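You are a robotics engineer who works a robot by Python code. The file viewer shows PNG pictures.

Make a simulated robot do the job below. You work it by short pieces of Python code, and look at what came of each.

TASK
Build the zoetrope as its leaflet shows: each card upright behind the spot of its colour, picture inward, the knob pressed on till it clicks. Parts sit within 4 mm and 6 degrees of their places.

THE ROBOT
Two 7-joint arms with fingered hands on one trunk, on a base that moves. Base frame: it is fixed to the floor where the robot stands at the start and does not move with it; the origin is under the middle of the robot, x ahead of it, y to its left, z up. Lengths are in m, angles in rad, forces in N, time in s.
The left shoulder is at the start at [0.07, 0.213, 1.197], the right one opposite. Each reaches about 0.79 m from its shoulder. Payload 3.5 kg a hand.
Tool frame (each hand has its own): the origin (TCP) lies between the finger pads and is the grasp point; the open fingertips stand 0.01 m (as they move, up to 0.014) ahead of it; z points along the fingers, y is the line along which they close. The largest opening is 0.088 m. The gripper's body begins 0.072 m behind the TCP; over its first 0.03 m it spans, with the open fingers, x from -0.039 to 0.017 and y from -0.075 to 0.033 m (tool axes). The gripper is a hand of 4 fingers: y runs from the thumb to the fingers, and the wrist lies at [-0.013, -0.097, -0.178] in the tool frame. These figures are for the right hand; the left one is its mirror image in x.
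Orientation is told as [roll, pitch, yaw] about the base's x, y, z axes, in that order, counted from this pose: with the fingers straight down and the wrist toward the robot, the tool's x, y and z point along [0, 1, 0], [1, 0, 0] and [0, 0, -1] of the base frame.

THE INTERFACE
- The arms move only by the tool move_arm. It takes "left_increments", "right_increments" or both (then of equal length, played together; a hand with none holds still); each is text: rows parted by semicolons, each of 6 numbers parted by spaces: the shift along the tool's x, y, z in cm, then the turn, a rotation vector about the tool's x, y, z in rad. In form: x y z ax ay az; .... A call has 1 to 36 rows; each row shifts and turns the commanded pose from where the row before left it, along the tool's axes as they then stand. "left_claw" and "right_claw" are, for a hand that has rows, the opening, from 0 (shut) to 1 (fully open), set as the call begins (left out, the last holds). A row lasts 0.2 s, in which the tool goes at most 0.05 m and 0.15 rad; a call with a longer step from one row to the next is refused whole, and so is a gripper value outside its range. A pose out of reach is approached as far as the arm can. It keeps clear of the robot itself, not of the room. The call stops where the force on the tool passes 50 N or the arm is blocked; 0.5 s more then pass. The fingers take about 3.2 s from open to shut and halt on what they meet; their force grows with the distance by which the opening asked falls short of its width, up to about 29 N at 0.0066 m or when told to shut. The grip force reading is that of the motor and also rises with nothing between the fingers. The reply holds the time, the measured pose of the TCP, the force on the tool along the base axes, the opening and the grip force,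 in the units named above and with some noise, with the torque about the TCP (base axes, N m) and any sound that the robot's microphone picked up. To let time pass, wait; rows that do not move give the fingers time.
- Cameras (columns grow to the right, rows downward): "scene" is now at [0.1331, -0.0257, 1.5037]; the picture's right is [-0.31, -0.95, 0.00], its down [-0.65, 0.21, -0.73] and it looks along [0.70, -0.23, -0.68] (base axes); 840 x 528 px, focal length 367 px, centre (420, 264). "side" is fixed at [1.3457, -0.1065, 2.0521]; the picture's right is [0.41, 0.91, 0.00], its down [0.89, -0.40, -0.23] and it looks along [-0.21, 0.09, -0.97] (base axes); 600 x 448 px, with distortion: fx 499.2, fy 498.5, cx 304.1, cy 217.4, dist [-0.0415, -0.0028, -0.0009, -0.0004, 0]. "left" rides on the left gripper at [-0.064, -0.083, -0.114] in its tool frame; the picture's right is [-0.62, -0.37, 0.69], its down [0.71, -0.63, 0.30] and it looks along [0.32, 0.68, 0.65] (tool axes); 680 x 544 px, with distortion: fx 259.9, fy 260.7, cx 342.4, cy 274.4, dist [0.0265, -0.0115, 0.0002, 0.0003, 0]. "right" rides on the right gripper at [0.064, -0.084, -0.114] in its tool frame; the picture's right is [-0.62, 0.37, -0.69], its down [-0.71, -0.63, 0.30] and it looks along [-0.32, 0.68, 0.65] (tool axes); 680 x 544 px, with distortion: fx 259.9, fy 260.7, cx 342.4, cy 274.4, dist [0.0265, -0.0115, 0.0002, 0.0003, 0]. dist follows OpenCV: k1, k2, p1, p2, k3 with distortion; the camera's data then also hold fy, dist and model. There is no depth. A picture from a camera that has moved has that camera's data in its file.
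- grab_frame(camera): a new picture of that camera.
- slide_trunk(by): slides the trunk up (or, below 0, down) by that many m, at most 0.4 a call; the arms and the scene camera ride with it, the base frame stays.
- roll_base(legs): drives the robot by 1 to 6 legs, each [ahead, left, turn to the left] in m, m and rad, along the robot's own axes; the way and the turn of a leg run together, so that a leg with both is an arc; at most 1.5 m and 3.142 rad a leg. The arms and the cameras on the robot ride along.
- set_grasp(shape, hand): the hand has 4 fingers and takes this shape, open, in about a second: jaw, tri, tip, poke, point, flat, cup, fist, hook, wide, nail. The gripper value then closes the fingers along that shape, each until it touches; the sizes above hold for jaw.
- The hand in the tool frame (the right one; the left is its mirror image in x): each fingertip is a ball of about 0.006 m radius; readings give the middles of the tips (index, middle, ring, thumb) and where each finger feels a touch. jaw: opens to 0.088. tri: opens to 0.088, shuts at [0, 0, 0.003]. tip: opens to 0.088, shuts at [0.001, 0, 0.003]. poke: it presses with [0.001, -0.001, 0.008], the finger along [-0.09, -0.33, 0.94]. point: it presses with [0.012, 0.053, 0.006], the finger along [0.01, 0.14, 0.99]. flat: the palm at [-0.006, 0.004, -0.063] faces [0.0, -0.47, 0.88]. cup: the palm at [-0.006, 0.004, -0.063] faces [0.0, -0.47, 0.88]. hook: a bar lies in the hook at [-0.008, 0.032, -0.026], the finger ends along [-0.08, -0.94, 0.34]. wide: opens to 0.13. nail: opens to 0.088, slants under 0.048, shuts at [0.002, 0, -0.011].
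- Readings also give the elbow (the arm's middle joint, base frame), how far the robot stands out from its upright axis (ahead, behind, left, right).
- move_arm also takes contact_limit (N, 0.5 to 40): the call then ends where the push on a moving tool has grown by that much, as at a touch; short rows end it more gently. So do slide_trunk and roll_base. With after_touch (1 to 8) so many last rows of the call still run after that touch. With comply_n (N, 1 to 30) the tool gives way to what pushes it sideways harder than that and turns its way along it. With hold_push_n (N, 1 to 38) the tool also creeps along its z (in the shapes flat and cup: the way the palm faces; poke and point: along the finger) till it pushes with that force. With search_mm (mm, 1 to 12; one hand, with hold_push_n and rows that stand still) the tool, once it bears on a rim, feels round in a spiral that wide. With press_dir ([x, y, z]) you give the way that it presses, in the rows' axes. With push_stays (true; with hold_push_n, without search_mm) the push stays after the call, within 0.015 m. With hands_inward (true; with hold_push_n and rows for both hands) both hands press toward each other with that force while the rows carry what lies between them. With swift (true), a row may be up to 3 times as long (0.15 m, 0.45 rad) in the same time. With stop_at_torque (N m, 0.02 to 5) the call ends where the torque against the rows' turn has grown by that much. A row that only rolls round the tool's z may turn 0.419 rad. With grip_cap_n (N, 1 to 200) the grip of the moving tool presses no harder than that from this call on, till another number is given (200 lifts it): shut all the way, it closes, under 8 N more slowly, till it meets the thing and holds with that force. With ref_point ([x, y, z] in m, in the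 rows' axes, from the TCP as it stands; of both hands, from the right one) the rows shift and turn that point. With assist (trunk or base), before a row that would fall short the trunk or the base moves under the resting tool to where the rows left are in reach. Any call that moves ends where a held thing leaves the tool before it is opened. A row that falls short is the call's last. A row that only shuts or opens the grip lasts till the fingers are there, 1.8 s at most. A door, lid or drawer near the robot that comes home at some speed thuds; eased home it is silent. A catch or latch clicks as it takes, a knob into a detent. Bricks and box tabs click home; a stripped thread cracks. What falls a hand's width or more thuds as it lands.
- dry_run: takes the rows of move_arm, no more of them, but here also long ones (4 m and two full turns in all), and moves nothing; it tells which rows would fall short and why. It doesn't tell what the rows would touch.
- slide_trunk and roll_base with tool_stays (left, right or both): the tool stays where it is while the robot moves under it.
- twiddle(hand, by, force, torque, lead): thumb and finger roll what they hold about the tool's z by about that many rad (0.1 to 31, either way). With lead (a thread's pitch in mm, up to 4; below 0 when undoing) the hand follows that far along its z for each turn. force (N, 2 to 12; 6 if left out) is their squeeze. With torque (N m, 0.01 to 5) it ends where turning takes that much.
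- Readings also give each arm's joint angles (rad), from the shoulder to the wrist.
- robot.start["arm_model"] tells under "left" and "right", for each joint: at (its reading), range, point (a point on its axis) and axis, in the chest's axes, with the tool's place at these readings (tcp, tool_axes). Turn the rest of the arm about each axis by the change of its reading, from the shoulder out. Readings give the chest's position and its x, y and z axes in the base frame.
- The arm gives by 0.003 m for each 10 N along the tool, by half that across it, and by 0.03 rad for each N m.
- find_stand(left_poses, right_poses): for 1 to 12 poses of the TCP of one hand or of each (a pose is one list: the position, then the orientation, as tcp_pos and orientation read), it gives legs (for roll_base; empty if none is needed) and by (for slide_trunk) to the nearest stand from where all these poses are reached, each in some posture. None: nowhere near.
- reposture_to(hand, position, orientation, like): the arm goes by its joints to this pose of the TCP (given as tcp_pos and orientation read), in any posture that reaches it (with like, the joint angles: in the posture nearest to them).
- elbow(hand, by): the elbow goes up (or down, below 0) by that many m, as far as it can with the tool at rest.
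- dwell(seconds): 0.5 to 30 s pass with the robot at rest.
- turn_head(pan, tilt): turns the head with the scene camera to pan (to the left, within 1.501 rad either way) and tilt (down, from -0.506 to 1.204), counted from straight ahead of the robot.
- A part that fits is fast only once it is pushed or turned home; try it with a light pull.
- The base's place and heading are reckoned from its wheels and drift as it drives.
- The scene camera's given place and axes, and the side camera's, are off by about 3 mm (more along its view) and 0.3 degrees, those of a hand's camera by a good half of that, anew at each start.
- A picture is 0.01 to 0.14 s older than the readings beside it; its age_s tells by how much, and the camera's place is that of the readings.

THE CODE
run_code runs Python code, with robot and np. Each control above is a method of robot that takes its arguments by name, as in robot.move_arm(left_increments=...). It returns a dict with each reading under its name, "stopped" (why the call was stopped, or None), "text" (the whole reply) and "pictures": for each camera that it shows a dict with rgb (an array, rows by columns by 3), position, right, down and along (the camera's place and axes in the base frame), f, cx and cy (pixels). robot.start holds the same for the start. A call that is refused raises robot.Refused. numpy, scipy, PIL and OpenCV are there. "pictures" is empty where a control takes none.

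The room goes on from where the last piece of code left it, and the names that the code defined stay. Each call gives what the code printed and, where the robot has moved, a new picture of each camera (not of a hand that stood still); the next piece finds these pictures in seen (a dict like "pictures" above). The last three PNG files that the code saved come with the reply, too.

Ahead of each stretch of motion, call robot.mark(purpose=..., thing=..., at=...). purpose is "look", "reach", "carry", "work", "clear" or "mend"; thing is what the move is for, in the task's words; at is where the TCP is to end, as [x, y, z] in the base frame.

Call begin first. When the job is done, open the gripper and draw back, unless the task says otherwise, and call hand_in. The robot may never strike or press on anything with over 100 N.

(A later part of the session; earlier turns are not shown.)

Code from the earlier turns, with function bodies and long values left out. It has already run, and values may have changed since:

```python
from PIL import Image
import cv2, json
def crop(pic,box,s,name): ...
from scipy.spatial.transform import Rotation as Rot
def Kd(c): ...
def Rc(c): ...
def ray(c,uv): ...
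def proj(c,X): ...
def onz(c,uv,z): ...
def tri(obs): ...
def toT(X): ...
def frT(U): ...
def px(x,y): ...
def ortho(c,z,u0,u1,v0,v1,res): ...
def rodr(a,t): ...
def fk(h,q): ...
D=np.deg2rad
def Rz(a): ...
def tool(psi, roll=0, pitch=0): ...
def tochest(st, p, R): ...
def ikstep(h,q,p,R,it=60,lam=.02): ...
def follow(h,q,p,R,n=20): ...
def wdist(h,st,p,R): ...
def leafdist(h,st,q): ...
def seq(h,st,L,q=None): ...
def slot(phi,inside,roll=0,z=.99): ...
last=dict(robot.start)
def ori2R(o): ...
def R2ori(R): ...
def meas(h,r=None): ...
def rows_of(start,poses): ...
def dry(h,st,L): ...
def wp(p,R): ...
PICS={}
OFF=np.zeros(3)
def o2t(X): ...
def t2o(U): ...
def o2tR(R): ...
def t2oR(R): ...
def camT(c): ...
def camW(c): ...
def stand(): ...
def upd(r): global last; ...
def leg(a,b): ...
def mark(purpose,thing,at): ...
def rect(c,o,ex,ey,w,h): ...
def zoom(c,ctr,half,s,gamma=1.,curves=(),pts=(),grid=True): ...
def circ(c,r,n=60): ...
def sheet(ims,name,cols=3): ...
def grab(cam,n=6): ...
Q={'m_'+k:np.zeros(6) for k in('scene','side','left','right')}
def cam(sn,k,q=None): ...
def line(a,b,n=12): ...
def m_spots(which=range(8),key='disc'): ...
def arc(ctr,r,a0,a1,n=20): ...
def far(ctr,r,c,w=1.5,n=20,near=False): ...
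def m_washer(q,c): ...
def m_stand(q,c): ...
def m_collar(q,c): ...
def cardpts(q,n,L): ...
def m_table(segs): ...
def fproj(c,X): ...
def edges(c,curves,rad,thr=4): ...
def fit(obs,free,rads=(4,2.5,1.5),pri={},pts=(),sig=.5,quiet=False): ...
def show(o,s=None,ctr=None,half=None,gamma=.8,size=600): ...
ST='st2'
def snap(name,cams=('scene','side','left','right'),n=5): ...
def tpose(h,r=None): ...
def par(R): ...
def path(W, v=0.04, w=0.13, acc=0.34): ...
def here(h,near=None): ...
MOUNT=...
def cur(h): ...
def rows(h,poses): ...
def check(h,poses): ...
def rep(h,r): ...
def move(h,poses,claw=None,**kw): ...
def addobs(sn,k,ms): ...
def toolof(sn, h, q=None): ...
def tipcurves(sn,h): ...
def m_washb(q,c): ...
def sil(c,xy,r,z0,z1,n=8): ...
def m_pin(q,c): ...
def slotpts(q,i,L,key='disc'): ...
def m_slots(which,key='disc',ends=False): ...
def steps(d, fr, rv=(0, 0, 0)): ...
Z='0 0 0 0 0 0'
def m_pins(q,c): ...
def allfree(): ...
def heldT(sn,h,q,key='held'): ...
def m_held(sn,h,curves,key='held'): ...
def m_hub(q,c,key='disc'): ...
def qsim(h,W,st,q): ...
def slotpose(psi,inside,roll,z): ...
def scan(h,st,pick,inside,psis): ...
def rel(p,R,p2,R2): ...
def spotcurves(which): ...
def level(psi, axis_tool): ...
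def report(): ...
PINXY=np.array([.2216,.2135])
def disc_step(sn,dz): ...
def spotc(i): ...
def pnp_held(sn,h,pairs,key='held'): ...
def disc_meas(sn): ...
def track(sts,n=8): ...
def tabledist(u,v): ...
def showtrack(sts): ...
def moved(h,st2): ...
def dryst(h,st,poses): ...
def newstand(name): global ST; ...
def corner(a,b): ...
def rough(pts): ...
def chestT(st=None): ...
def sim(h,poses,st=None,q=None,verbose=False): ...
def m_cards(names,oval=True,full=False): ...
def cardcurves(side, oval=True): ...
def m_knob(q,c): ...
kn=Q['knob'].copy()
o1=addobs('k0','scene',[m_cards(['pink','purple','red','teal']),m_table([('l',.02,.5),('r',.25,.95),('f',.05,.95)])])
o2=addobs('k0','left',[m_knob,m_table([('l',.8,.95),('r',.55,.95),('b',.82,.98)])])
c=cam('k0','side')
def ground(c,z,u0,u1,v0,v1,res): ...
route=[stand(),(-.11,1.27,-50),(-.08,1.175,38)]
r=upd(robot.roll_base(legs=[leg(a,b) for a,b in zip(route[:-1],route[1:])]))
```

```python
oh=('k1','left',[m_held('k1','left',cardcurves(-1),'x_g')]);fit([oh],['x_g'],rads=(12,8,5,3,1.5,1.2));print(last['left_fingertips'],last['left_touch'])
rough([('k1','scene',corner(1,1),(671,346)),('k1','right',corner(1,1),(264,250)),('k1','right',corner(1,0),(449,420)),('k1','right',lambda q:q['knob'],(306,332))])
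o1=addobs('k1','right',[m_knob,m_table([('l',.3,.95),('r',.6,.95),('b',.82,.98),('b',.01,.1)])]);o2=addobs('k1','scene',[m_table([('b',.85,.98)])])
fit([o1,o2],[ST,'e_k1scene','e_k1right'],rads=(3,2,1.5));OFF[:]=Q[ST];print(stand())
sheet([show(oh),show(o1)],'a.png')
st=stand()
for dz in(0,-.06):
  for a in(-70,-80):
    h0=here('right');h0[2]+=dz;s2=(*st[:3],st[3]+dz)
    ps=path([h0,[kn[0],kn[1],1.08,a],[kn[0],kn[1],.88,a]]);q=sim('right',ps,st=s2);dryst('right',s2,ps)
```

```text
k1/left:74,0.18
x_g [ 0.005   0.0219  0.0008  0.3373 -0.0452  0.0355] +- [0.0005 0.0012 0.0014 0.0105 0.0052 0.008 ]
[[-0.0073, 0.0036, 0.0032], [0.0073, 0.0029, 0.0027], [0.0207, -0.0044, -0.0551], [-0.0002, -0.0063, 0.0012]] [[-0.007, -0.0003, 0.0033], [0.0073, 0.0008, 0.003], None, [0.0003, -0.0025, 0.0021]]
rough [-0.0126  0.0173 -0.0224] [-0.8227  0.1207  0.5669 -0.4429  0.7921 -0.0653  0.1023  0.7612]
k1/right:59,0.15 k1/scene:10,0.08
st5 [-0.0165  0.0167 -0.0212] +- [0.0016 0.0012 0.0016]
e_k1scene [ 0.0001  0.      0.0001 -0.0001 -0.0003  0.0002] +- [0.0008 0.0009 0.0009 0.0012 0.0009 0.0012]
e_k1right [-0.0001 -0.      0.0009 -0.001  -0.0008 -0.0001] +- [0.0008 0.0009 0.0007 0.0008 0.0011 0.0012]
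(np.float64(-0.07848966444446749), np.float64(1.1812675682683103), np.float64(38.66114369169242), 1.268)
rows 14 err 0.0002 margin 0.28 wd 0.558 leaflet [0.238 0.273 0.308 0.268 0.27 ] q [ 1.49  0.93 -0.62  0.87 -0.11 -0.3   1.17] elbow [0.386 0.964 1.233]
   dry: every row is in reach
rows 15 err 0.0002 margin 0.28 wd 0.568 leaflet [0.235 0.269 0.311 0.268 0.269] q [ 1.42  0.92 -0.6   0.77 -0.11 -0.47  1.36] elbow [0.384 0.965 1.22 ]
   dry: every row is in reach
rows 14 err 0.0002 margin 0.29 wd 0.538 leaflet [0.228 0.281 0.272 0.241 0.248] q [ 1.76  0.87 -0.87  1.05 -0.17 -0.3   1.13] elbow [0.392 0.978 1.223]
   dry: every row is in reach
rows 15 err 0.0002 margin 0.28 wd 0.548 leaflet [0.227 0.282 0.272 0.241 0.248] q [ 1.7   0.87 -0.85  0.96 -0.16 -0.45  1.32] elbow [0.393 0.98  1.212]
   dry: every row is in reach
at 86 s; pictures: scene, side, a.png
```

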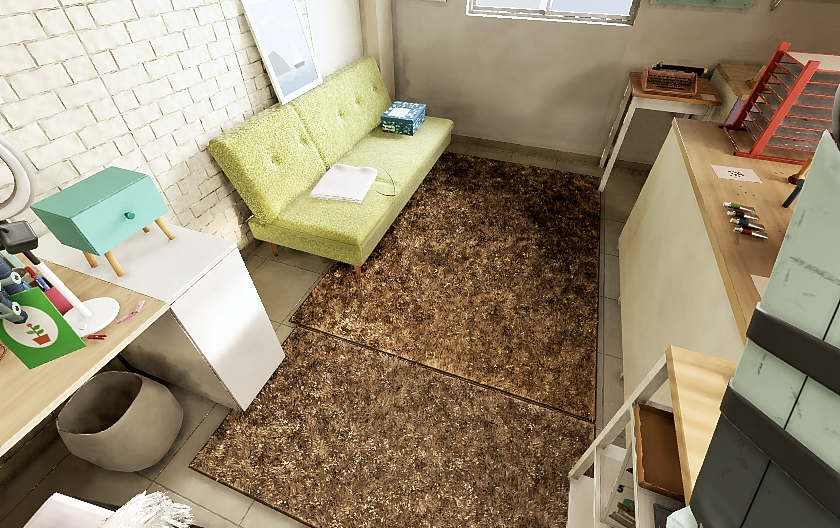

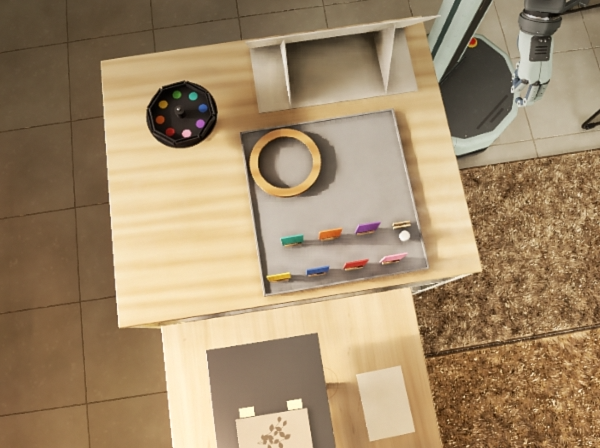

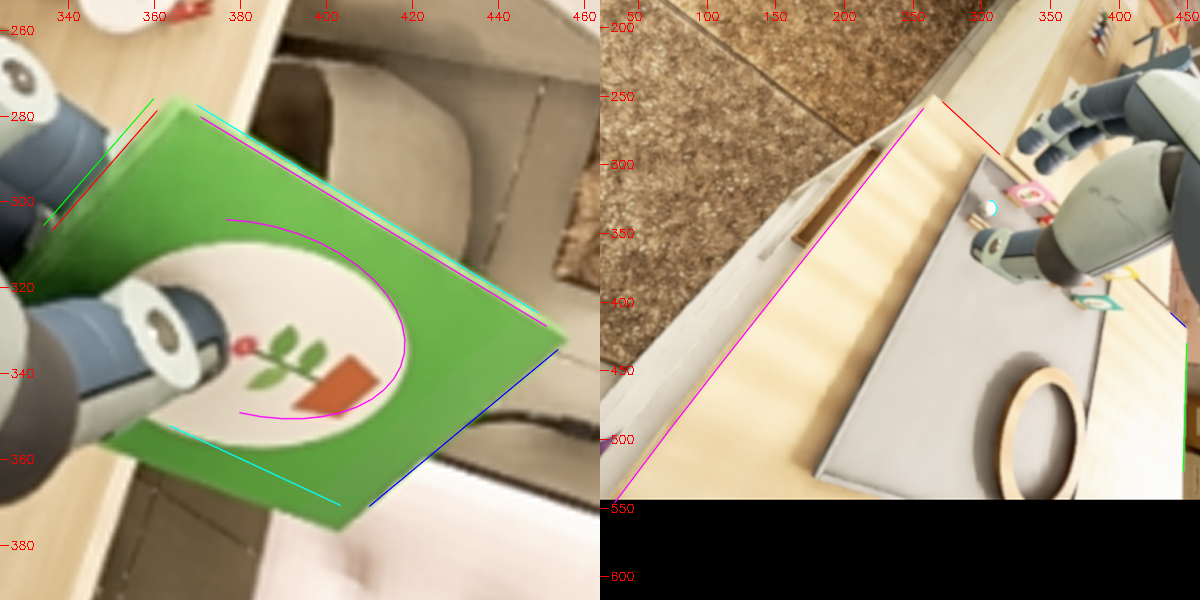

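```python
from scipy.optimize import minimize
def camtool(sn,h):
    c=dict(PICS[sn][h]);m=Q['m_'+h];c['position']=MOUNT[h][0]+MOUNT[h][1]@m[:3];c['right'],c['down'],c['along']=(MOUNT[h][1]@cv2.Rodrigues(m[3:])[0]).T;return c
def fitcard(sn,h,key,x0,curves,quiet=False,sg=(.002,.002,.002)):
    # x0: card pose in the tool when it was gripped; it may have turned about the pinch since
    c=camtool(sn,h);Pn=np.array([0,-.002,.003]);X=np.vstack(curves);R0_=cv2.Rodrigues(np.array(x0[3:],float))[0]
    def pose(a):
        Ra=cv2.Rodrigues(np.array(a[:3],float))[0];return Pn+Ra@(x0[:3]-Pn)+a[3:6]*.05,Ra@R0_
    best=None
    for sig_,starts in((2.,[np.array([t,0,0,0,0,0.]) for t in np.arange(-.3,.5,.06)]),(1.,None)):
        im=cv2.GaussianBlur(c['rgb'].astype(np.float32),(0,0),sig_);gx=cv2.Sobel(im,-1,1,0)/8;gy=cv2.Sobel(im,-1,0,1)/8
        def cost(a):
            p,R=pose(a);uv=[fproj(c,C@R.T+p) for C in curves];t=np.vstack([np.gradient(u,axis=0) for u in uv]);t/=np.linalg.norm(t,axis=1)[:,None];uv=np.vstack(uv).astype(np.float32)
            g_=cv2.remap(gx,uv[None,:,0],uv[None,:,1],1)[0]*t[:,1:]-cv2.remap(gy,uv[None,:,0],uv[None,:,1],1)[0]*t[:,:1]
            return -np.sqrt(np.linalg.norm(g_,axis=1)).mean()+30*np.sum(a[3:]**2)+2*np.sum(a[1:3]**2)
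        starts=sorted(starts,key=cost)[:3] if starts else [best.x]
        best=min((minimize(cost,s0,method='Nelder-Mead',options=dict(initial_simplex=np.vstack([s0,s0+.025*np.eye(6)]),xatol=1e-3,fatol=1e-3,maxfev=500)) for s0 in starts),key=lambda s:s.fun)
    p,R=pose(best.x);Q[key]=np.r_[p,Rot.from_matrix(R).as_rotvec()]
    o=(sn,h,[m_held(sn,h,curves,key)]);fit([o],[key],rads=(2,1.5,1.2),pri={key:(Q[key].copy(),np.r_[sg,.1,.1,.1])},quiet=quiet);return o
a=-76
mark('reach','knob',[kn[0],kn[1],.88])
ps=path([here('right'),[kn[0],kn[1]+.003,1.08,a],[kn[0],kn[1]+.003,.975,a]]);q=check('right',ps)
r=move('right',ps,claw=.48)
s=snap('k2',('right','left','side'))
XG0=np.array([-.003,-.003,-.019,0,0,0.03]);ims=[]
for sn in('g4','k0','k1','k2'): ims.append(show(fitcard(sn,'left','x_g',XG0,cardcurves(-1))))
o=addobs('k2','right',[m_knob,m_cards(['pink','red'])]);fit([o],['e_k2right'],rads=(5,3,1.5))
ims.append(show(o));c=cam('k2','right');ims.append(zoom(c,fproj(c,kn[None])[0],35,8.5,gamma=1.5))
p,R=toolof('k2','right');print('knob top in tool',R.T@(kn-p),par(R))
sheet(ims,'a.png')
```

```text
rows 13 err 0.0002 margin 0.28 wd 0.534 leaflet [0.27  0.32  0.312 0.268 0.269] q [ 1.86  0.83 -0.97  1.08 -0.19 -0.4   1.2 ] elbow [0.394 0.99  1.305]
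every row is in reach
t 88.9 stop None at [  0.5958   0.707    0.972  -76.1025  -0.2292  -0.0573] F [ 0.19    0.4625 -0.3   ] T [-0.02, 0.03, 0.0] gap 0.0412 grip 0.0 
  q [1.883, 0.833, -0.963, 1.094, -0.161, -0.391, 1.176] elbow [0.391  0.9864 1.3055] {'left_touch': [[-0.0072, -0.0003, 0.0033], [0.0074, -0.0012, 0.0036], None, [0.0004, -0.0039, 0.0018]], "right joints allow a turn about the tool's z of": [0.698, -1.396], 'stops so far': 1}
g4/left:88,0.24
x_g [-0.0036 -0.0014 -0.019   0.0488  0.0169  0.0448] +- [0.0003 0.0006 0.0008 0.004  0.0032 0.0051]
k0/left:87,0.17
x_g [-0.0035 -0.0004 -0.0187  0.0651  0.0156  0.0414] +- [0.0003 0.0006 0.0007 0.0036 0.0029 0.0054]
k1/left:98,0.12
x_g [-0.0026  0.0023 -0.0187  0.1757  0.017  -0.0002] +- [0.0003 0.0005 0.0006 0.0036 0.0026 0.0052]
k2/left:99,0.12
x_g [-0.0027  0.0002 -0.0185  0.1022  0.0269  0.0277] +- [0.0003 0.0005 0.0006 0.0033 0.0027 0.0047]
k2/right:95,0.43
e_k2right [ 0.0008 -0.0005  0.0019 -0.0006 -0.0002  0.0015] +- [0.0003 0.0004 0.0006 0.0011 0.0011 0.0009]
knob top in tool [-0.001   0.0015  0.0883] [-75.852   -0.1282  -0.0681]
at 89 s; pictures: scene, right, side, a.png
```

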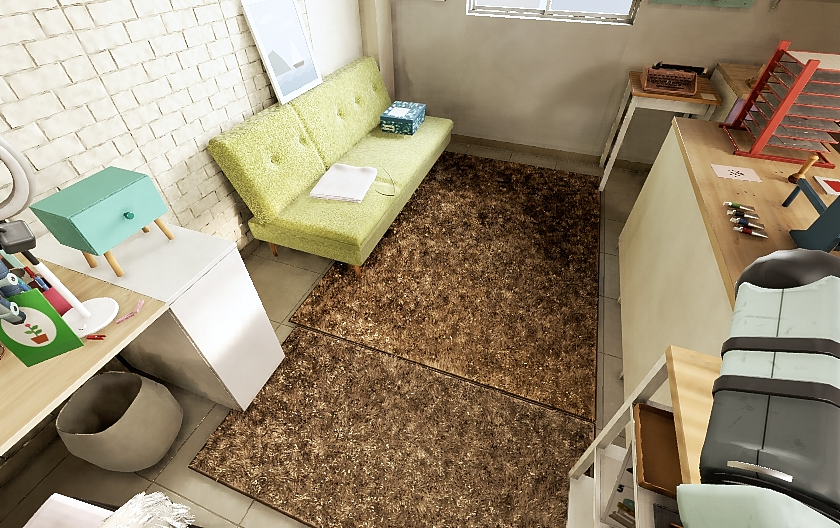

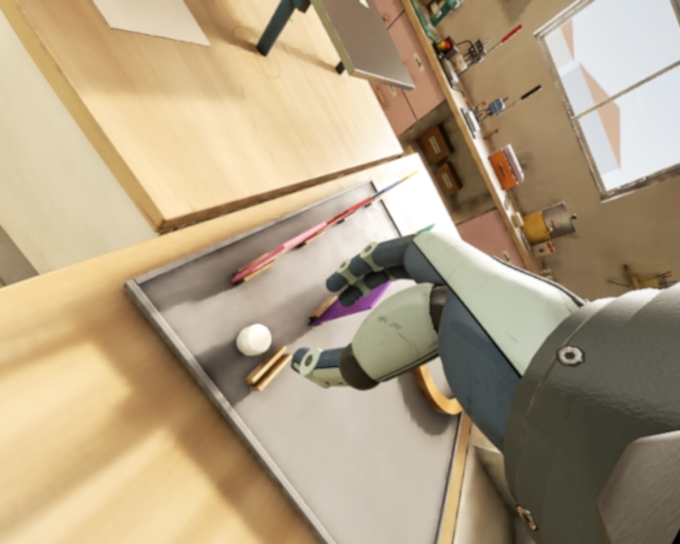

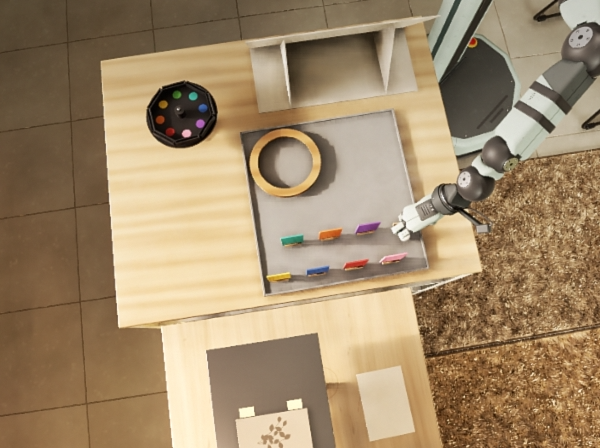

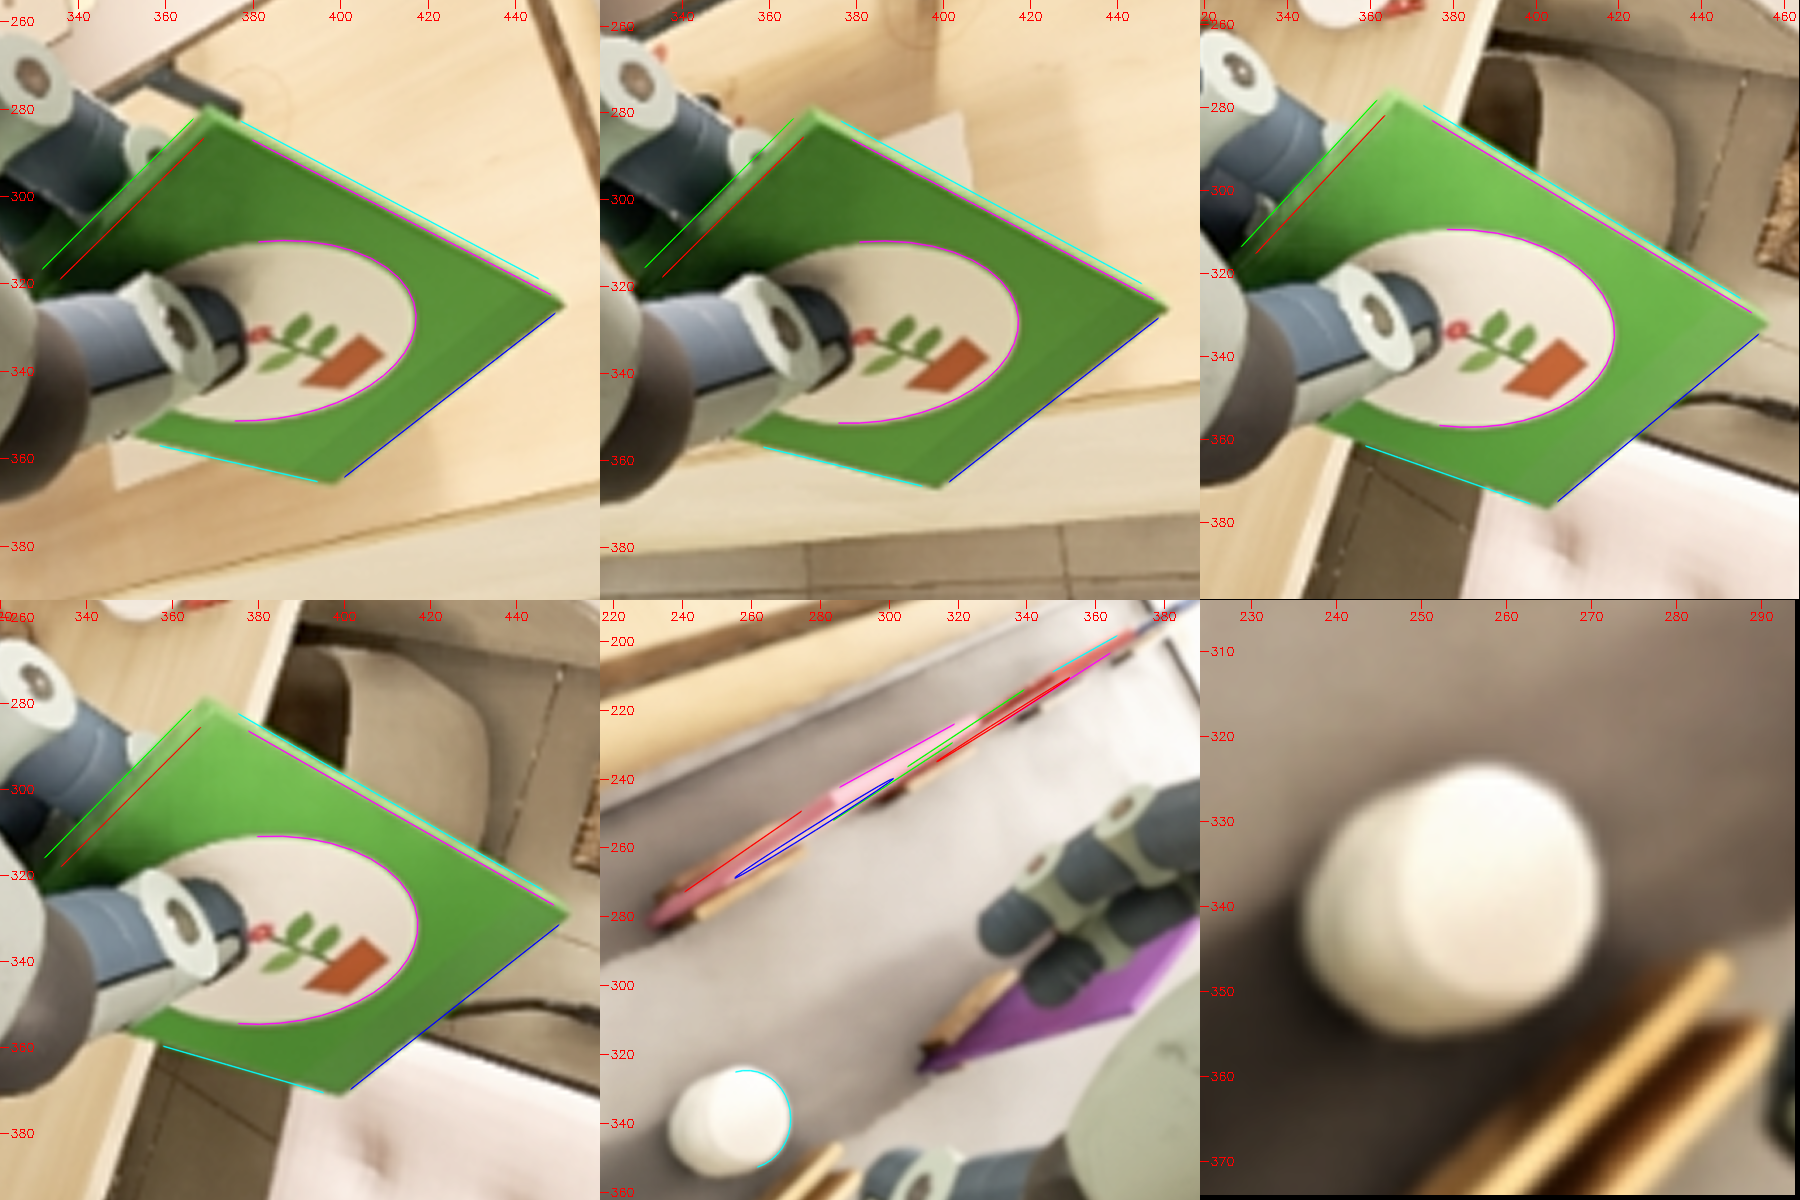

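```python
o=addobs('k2','right',[m_knob,m_cards(['pink'],oval=False),m_table([('b',.82,.97),('b',.01,.1),('r',.8,.98)])]);fit([o],['e_k2right'],rads=(3,1.5))
p,R=toolof('k2','right');print('knob top in tool',R.T@(kn-p))
R2=tool(-71);dd,rv=rel(p,R,kn-R2@[-.0012,-.001,-.0065],R2);print(dd,rv)
fr=np.cumsum([1,2,2.4,2,1.2,.6]);fr/=fr[-1]
rw=rows_of((np.zeros(3),np.eye(3)),[(np.r_[dd[:2]*min(1,f*2),dd[2]*f],Rot.from_rotvec(rv*min(1,f*2)).as_matrix()) for f in fr])
r=move('right',rw)
s=snap('k3',('right','left'))
o=addobs('k3','right',[m_knob,m_cards(['pink'],oval=False),m_table([('b',.82,.92),('b',.01,.1)])]);fit([o],['e_k3right'],rads=(5,3,1.5))
p,R=toolof('k3','right');print('knob top in tool',R.T@(kn-p))
o2=fitcard('k3','left','x_g',XG0,cardcurves(-1))
Image.fromarray(zoom(cam('k3','right'),(325,320),60,8,gamma=1.2,curves=tipcurves('k3','right')+[circ(kn,.0115),circ([*kn[:2],.864],.0115)])).save('a.png')
```

```text
k2/right:64,0.33
e_k2right [ 0.0011 -0.0013  0.0015  0.0017  0.0005 -0.0014] +- [0.0002 0.0003 0.0004 0.0007 0.001  0.0009]
knob top in tool [-0.0008  0.0013  0.0877]
[0.0005 0.0022 0.0942] [-0.0013  0.0023 -0.0876]
t 90.8 stop None at [  0.5958   0.7036   0.8801 -71.2326  -0.1146  -0.2292] F [-0.2008  0.7744  0.    ] T [0.0, 0.0, -0.01] gap 0.0412 grip 0.1 
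  q [1.508, 0.929, -0.644, 0.894, -0.117, -0.298, 1.187] elbow [0.3913 0.9681 1.2328] {'left_touch': [[-0.0067, -0.0015, 0.0025], [0.0079, -0.001, 0.003], None, [-0.0004, -0.0036, 0.0014]], "right joints allow a turn about the tool's z of": [0.349, -1.047], 'stops so far': 1}
k3/right:54,0.18
e_k3right [ 0.0011 -0.0008  0.0013  0.0008  0.0004 -0.0017] +- [0.0002 0.0003 0.0002 0.0011 0.0008 0.0007]
knob top in tool [ 0.0002 -0.0008 -0.0055]
k3/left:99,0.11
x_g [-0.0028  0.0002 -0.0184  0.1024  0.0275  0.0279] +- [0.0003 0.0005 0.0006 0.0033 0.0027 0.0047]
at 91 s; pictures: scene, right, side, a.png
```

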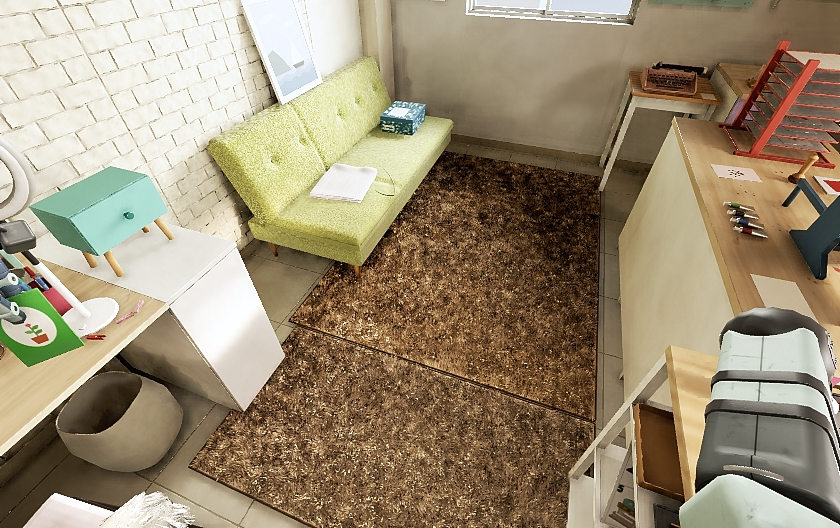

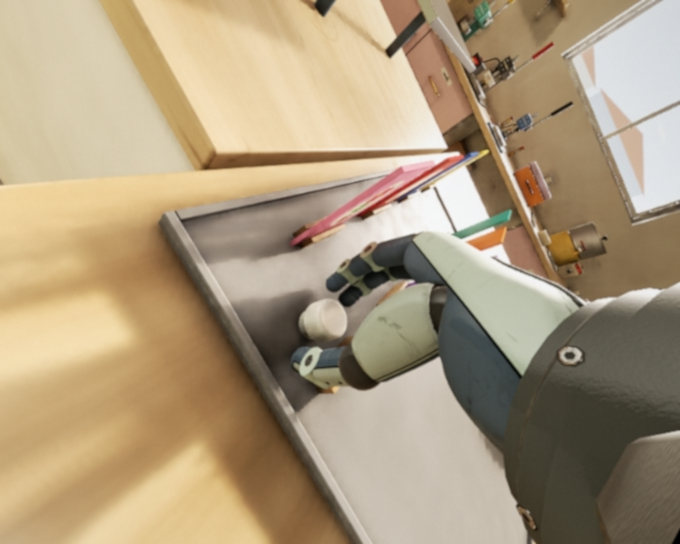

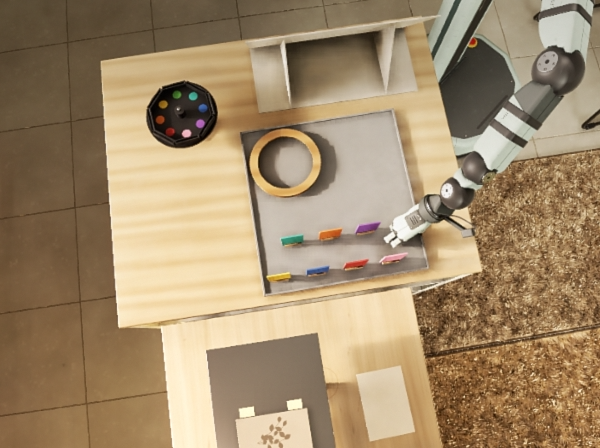

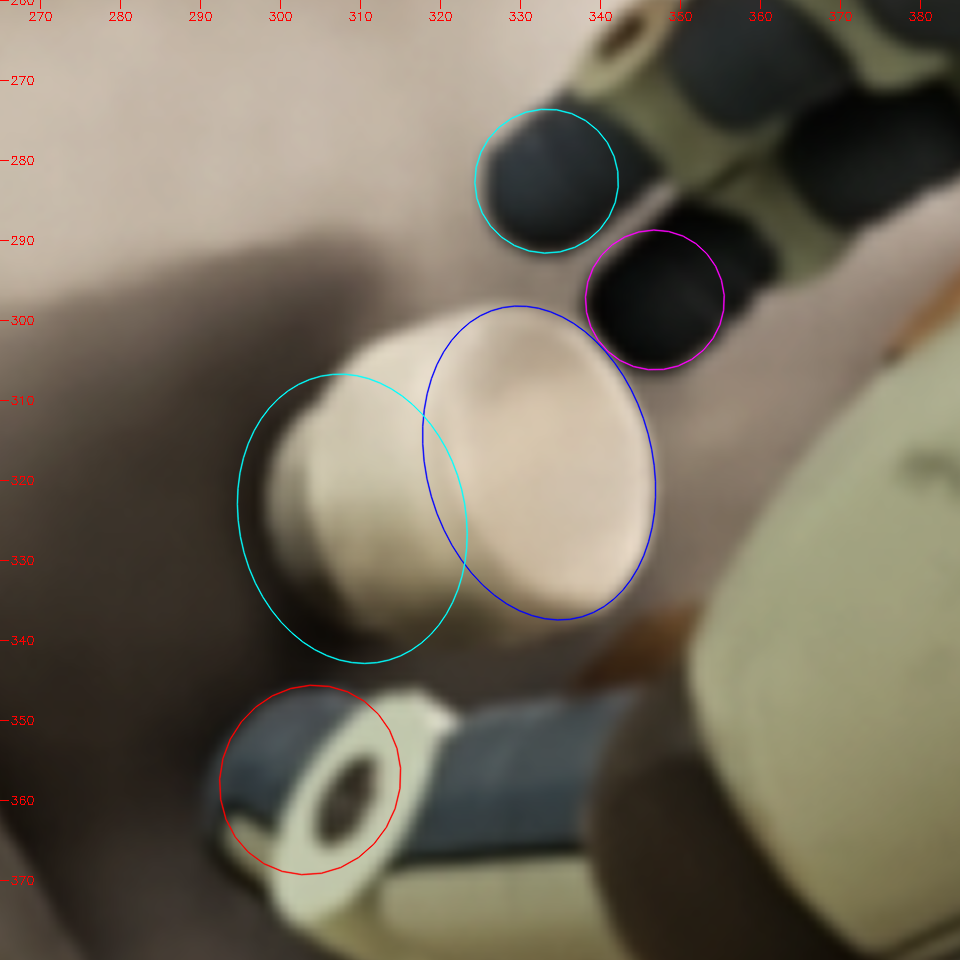

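```python
Q['x_kn']=np.array([.012,.874,.009,.864])
def m_knob2(q,c):
    r1,z1,r2,z2=q['x_kn'];return sil(c,q['knob'][:2],r1,.876,.883,5)+[far([*q['knob'][:2],z1],r1,c,1.3,near=True),far([*q['knob'][:2],z2],r2,c,.8,10,near=True)]
fit([('k3','right',[m_knob2]),('k2','right',[m_knob2])],['x_kn'],rads=(2,1.5),pri={'x_kn':(Q['x_kn'].copy(),np.array([1,1,1,.0005]))})
r=move('right','0.05 0 -0.15 0 0 0; '+'; '.join([Z]*7),claw=0,grip_cap_n=14);print(r['right_fingertips'])
s=snap('k4',('right',))
st=stand();tp=Rz(D(st[2]))@[.27,-.50,0]+[st[0],st[1],1.21];h0=here('right');print(tp)
ps=path([h0,h0+[0,0,.05,0,0,0],h0+[0,0,.17,0,0,0],[*tp,st[2]-35]],acc=.25);q=check('right',ps)
Image.fromarray(zoom(cam('k4','right'),(325,320),60,8,gamma=1.2)).save('a.png')
```

```text
k3/right:37,0.14 k2/right:40,0.35
x_kn [0.0123 0.8738 0.009  0.8643] +- [0.0001 0.0002 0.0002 0.0004]
t 92.9 stop None at [  0.5961   0.7052   0.8818 -71.2326  -0.1146  -0.2292] F [-1.3086 -0.1328 -0.3   ] T [0.01, 0.0, -0.01] gap 0.0177 grip 9.2 
  q [1.517, 0.927, -0.649, 0.897, -0.117, -0.3, 1.185] elbow [0.3883 0.9675 1.2344] {'left_mean force': [-0.17, 0.04, -0.13], 'left_touch': [[-0.0067, -0.001, 0.0034], [0.0071, -0.0003, 0.0027], None, [-0.0012, -0.0038, 0.0017]], 'right_mean force': [0.0, -0.17, 0.15], 'right_touch': [[0.0062, 0.0098, 0.0032], [-0.006, 0.0086, 0.0039], None, [0.0005, -0.0116, 0.0017]], "right joints allow a turn about the tool's z of": [0.349, -1.047], 'stops so far': 1}
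[[0.0068, 0.0145, 0.0032], [-0.0077, 0.0125, 0.0026], [-0.0212, -0.0059, -0.0511], [-0.0006, -0.0157, 0.0028]]
[0.4446 0.9595 1.21  ]
rows 17 err 0.0001 margin 0.24 wd 0.293 leaflet [0.245 0.283 0.314 0.3   0.309] q [ 2.66 -0.05 -1.64  2.28 -1.01 -0.21 -0.32] elbow [0.224 1.132 1.529]
every row is in reach
at 93 s; pictures: scene, right, side, a.png
```

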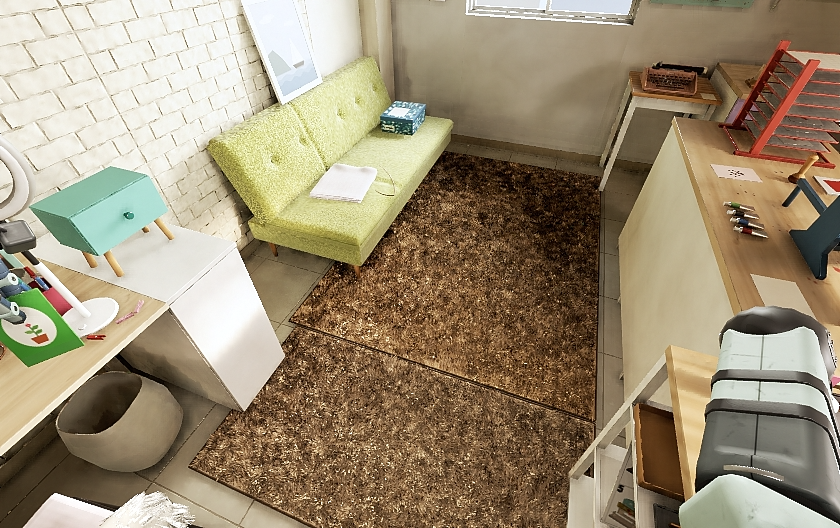

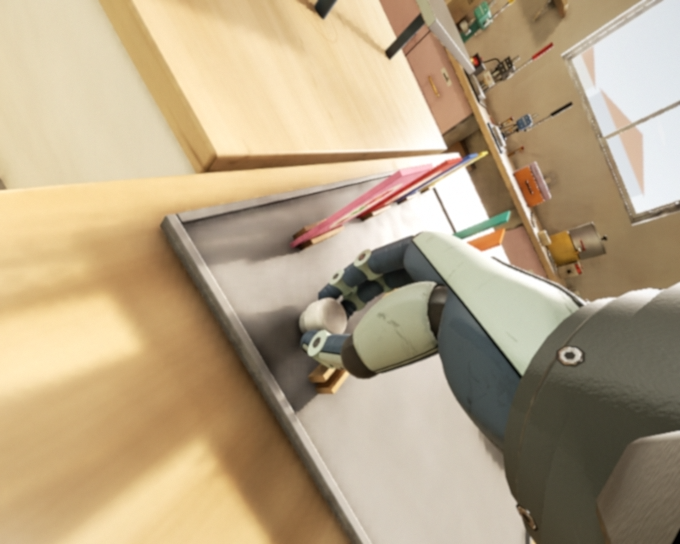

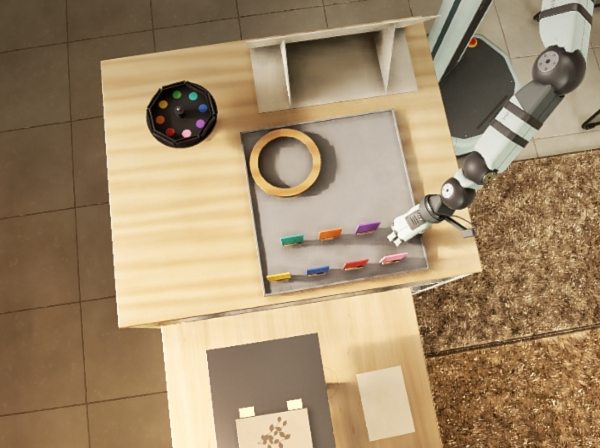

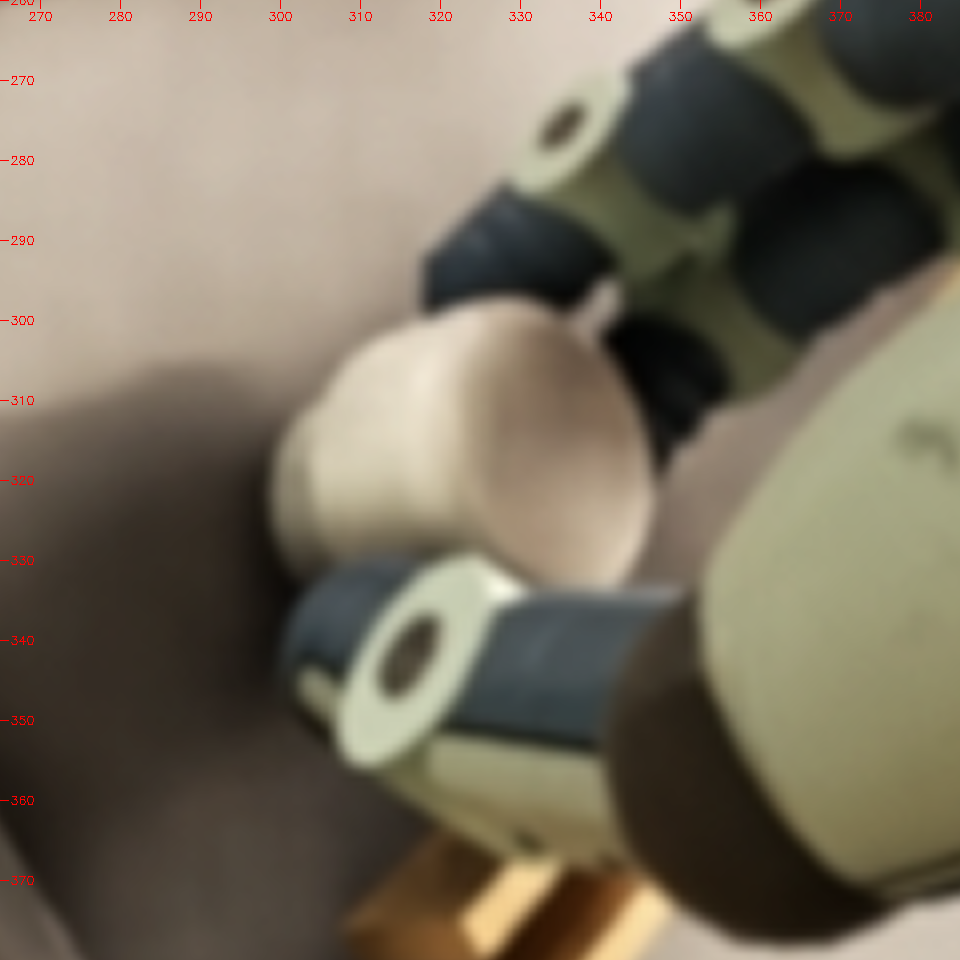

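```python
st=stand();tp=Rz(D(st[2]))@[.30,-.62,0]+[st[0],st[1],1.2];h0=here('right');print(tp)
mark('carry','knob',[*PINXY,.965])
ps=path([h0,h0+[0,0,.05,0,0,0],h0+[0,0,.17,0,0,0],[*tp,st[2]-60]],acc=.25);q=check('right',ps)
r=move('right',ps);print(r['right_fingertips'])
s=snap('k5',('right','left','side'))
route=[stand(),(-.40,.80,70),(-.40,-.05,100),(.03,-.42,138),(.42,-.38,155)];showtrack(route)
sheet([zoom(cam(n,'right'),(325,320),50,7,gamma=1.2) for n in('k4','k5')],'a.png')
```

```text
[0.543  0.8845 1.2   ]
rows 14 err 0.0001 margin 0.46 wd 0.387 leaflet [0.245 0.283 0.34  0.358 0.376] q [ 2.5   0.15 -1.5   1.88 -0.75 -0.17  0.26] elbow [0.291 1.108 1.495]
every row is in reach
t 96.2 stop None at [  0.5429   0.8863   1.1991 -21.1555   0.0573  -0.1146] F [ 0.5629 -0.5772 -1.1   ] T [-0.02, -0.01, -0.01] gap 0.0179 grip 9.8 
  q [2.464, 0.161, -1.543, 1.878, -0.819, -0.141, 0.267] elbow [0.2978 1.1137 1.4917] {'left_touch': [[-0.008, -0.0017, 0.0026], [0.0089, -0.0011, 0.0029], None, [-0.0004, -0.0053, 0.0029]], 'right_touch': [[0.0052, 0.0099, 0.0026], [-0.0057, 0.009, 0.0034], None, [-0.0004, -0.0113, 0.0021]], "right joints allow a turn about the tool's z of": [2.793, -1.571], 'stops so far': 1}
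[[0.0068, 0.0145, 0.0032], [-0.0077, 0.0125, 0.0026], [-0.0207, -0.0035, -0.0554], [-0.0006, -0.0158, 0.0024]]
-0.16 1.12 45 gap 0.019 [-0.01  1.69  1.27] [0.49 0.89 1.2 ]
-0.23 1.05 51 gap 0.020 [-0.15  1.63  1.27] [0.44 0.9  1.2 ]
-0.30 0.97 57 gap 0.044 [-0.28  1.56  1.27] [0.39 0.89 1.2 ]
-0.35 0.89 64 gap 0.086 [-0.4   1.48  1.27] [0.33 0.89 1.2 ]
-0.40 0.80 70 gap 0.133 [-0.51  1.38  1.27] [0.28 0.87 1.2 ]
-0.44 0.63 76 gap 0.169 [-0.61  1.19  1.27] [0.24 0.77 1.2 ]
-0.45 0.46 82 gap 0.187 [-0.68  1.    1.27] [0.2  0.67 1.2 ]
-0.45 0.29 88 gap 0.187 [-0.74  0.8   1.27] [0.17 0.57 1.2 ]
-0.44 0.12 94 gap 0.169 [-0.77  0.6   1.27] [0.16 0.46 1.2 ]
-0.40 -0.05 100 gap 0.136 [-0.78  0.4   1.27] [0.16 0.35 1.2 ]
-0.34 -0.15 108 gap 0.098 [-0.77  0.25  1.27] [0.16 0.33 1.2 ]
-0.26 -0.23 115 gap 0.079 [-0.75  0.1   1.27] [0.17 0.3  1.2 ]
-0.17 -0.31 123 gap 0.083 [-0.7  -0.05  1.27] [0.19 0.28 1.2 ]
-0.07 -0.37 130 gap 0.108 [-0.63 -0.18  1.27] [0.2  0.26 1.2 ]
0.03 -0.42 138 gap 0.150 [-0.55 -0.31  1.27] [0.22 0.24 1.2 ]
0.11 -0.42 141 gap 0.151 [-0.47 -0.34  1.27] [0.26 0.25 1.2 ]
0.19 -0.42 145 gap 0.148 [-0.4  -0.37  1.27] [0.3  0.26 1.2 ]
0.27 -0.41 148 gap 0.140 [-0.32 -0.4   1.27] [0.34 0.27 1.2 ]
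0.34 -0.40 152 gap 0.127 [-0.24 -0.42  1.27] [0.37 0.29 1.2 ]
0.42 -0.38 155 gap 0.110 [-0.17 -0.44  1.27] [0.41 0.31 1.2 ]
at 96 s; pictures: scene, right, side, a.png
```

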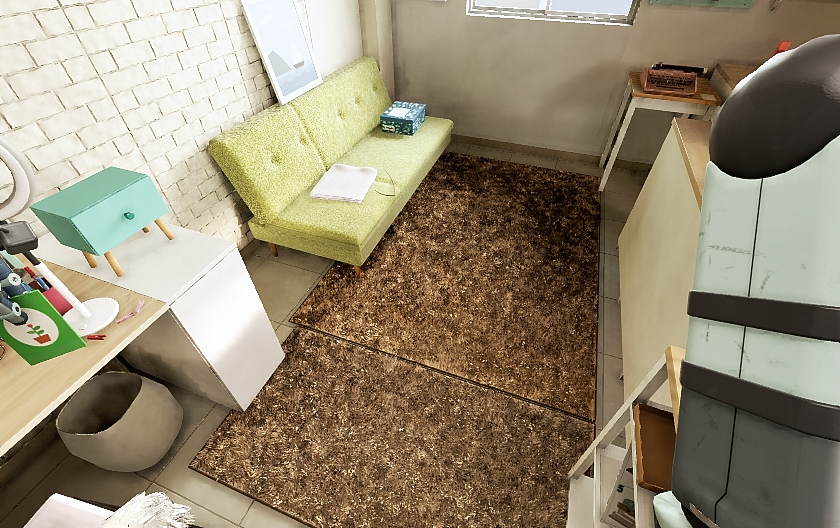

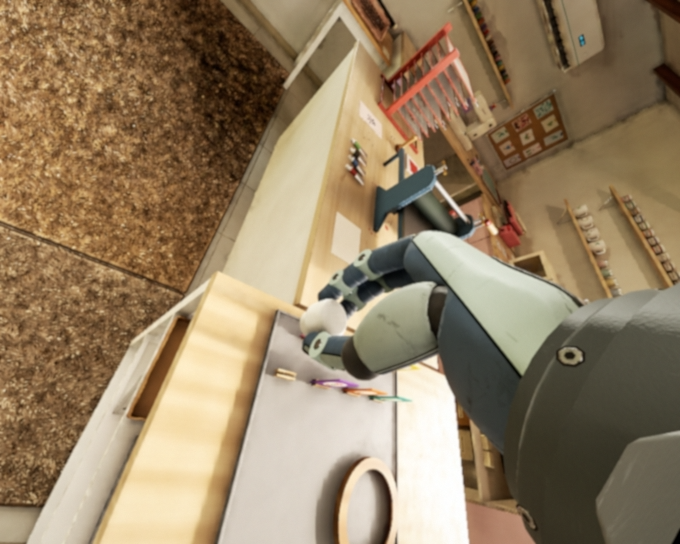

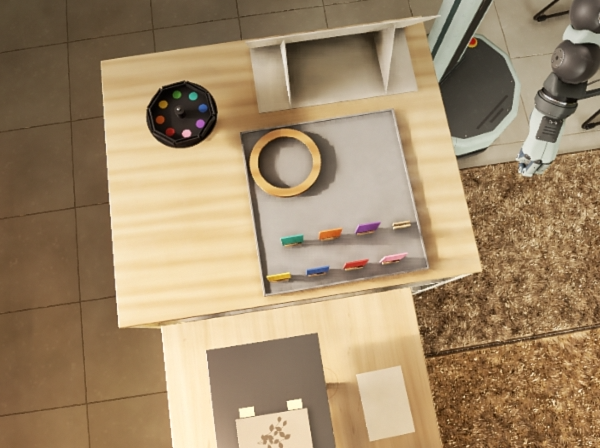

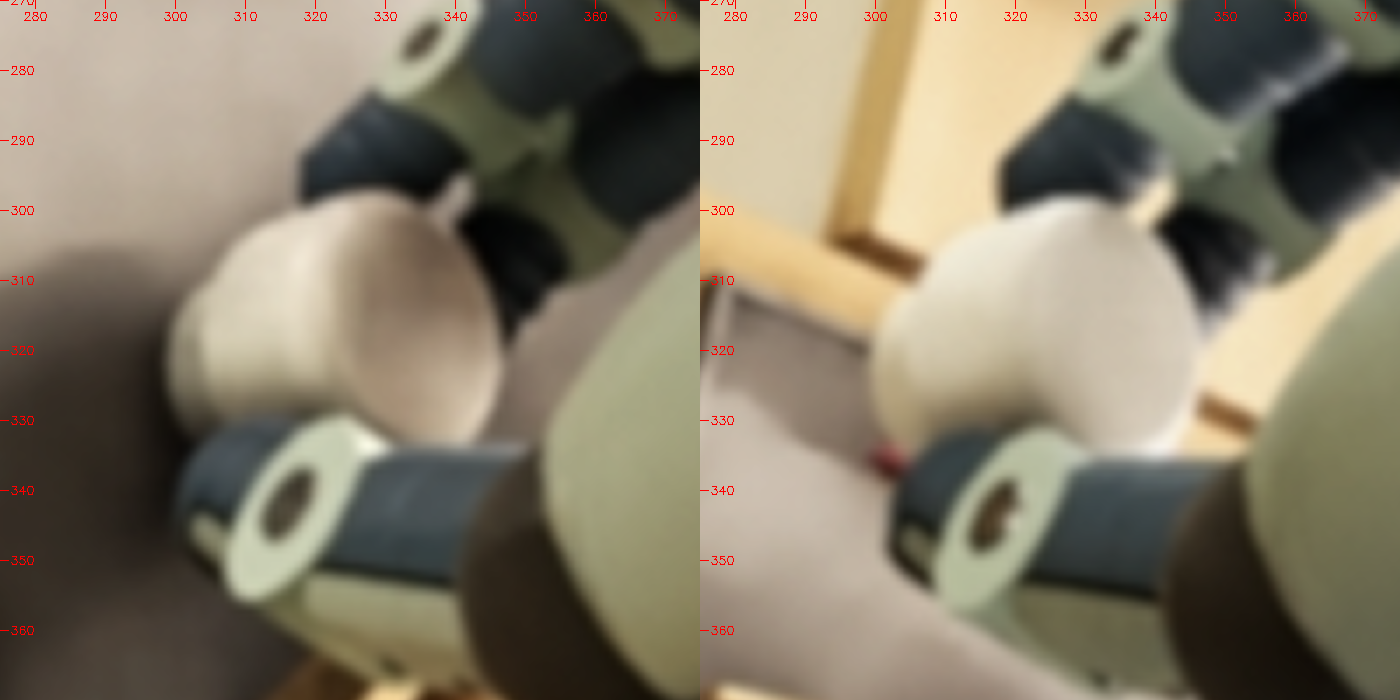

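```python
route=[stand(),(-.35,1.10,60),(-.40,-.08,98),(.02,-.42,136),(.42,-.38,155)]
print([round(tabledist(u,v)-.27,3) for u,v,a in track(route,6)],min(u for u,v,a in track(route,6)))
r=upd(robot.roll_base(legs=[leg(a,b) for a,b in zip(route[:-1],route[1:])]));print(r['stopped'],r['time_s'],stand(),here('right'),r['left_grasp_force'],r['right_grasp_force'])
newstand('st6');s=snap('r0')
```

```text
[np.float64(0.052), np.float64(0.065), np.float64(0.082), np.float64(0.101), np.float64(0.122), np.float64(0.146), np.float64(0.147), np.float64(0.187), np.float64(0.207), np.float64(0.204), np.float64(0.179), np.float64(0.141), np.float64(0.113), np.float64(0.096), np.float64(0.091), np.float64(0.099), np.float64(0.12), np.float64(0.15), np.float64(0.153), np.float64(0.151), np.float64(0.147), np.float64(0.138), np.float64(0.126), np.float64(0.11)] -0.4737321393580377
None 109.3 (np.float64(0.39598495667809114), np.float64(-0.3518139050756882), np.float64(152.85163226126548), 1.2684) [ 0.4051  0.3366  1.199  93.4939  0.1719 -0.2292] 11.3 9.9
at 109 s; pictures: scene, right, left, side
```

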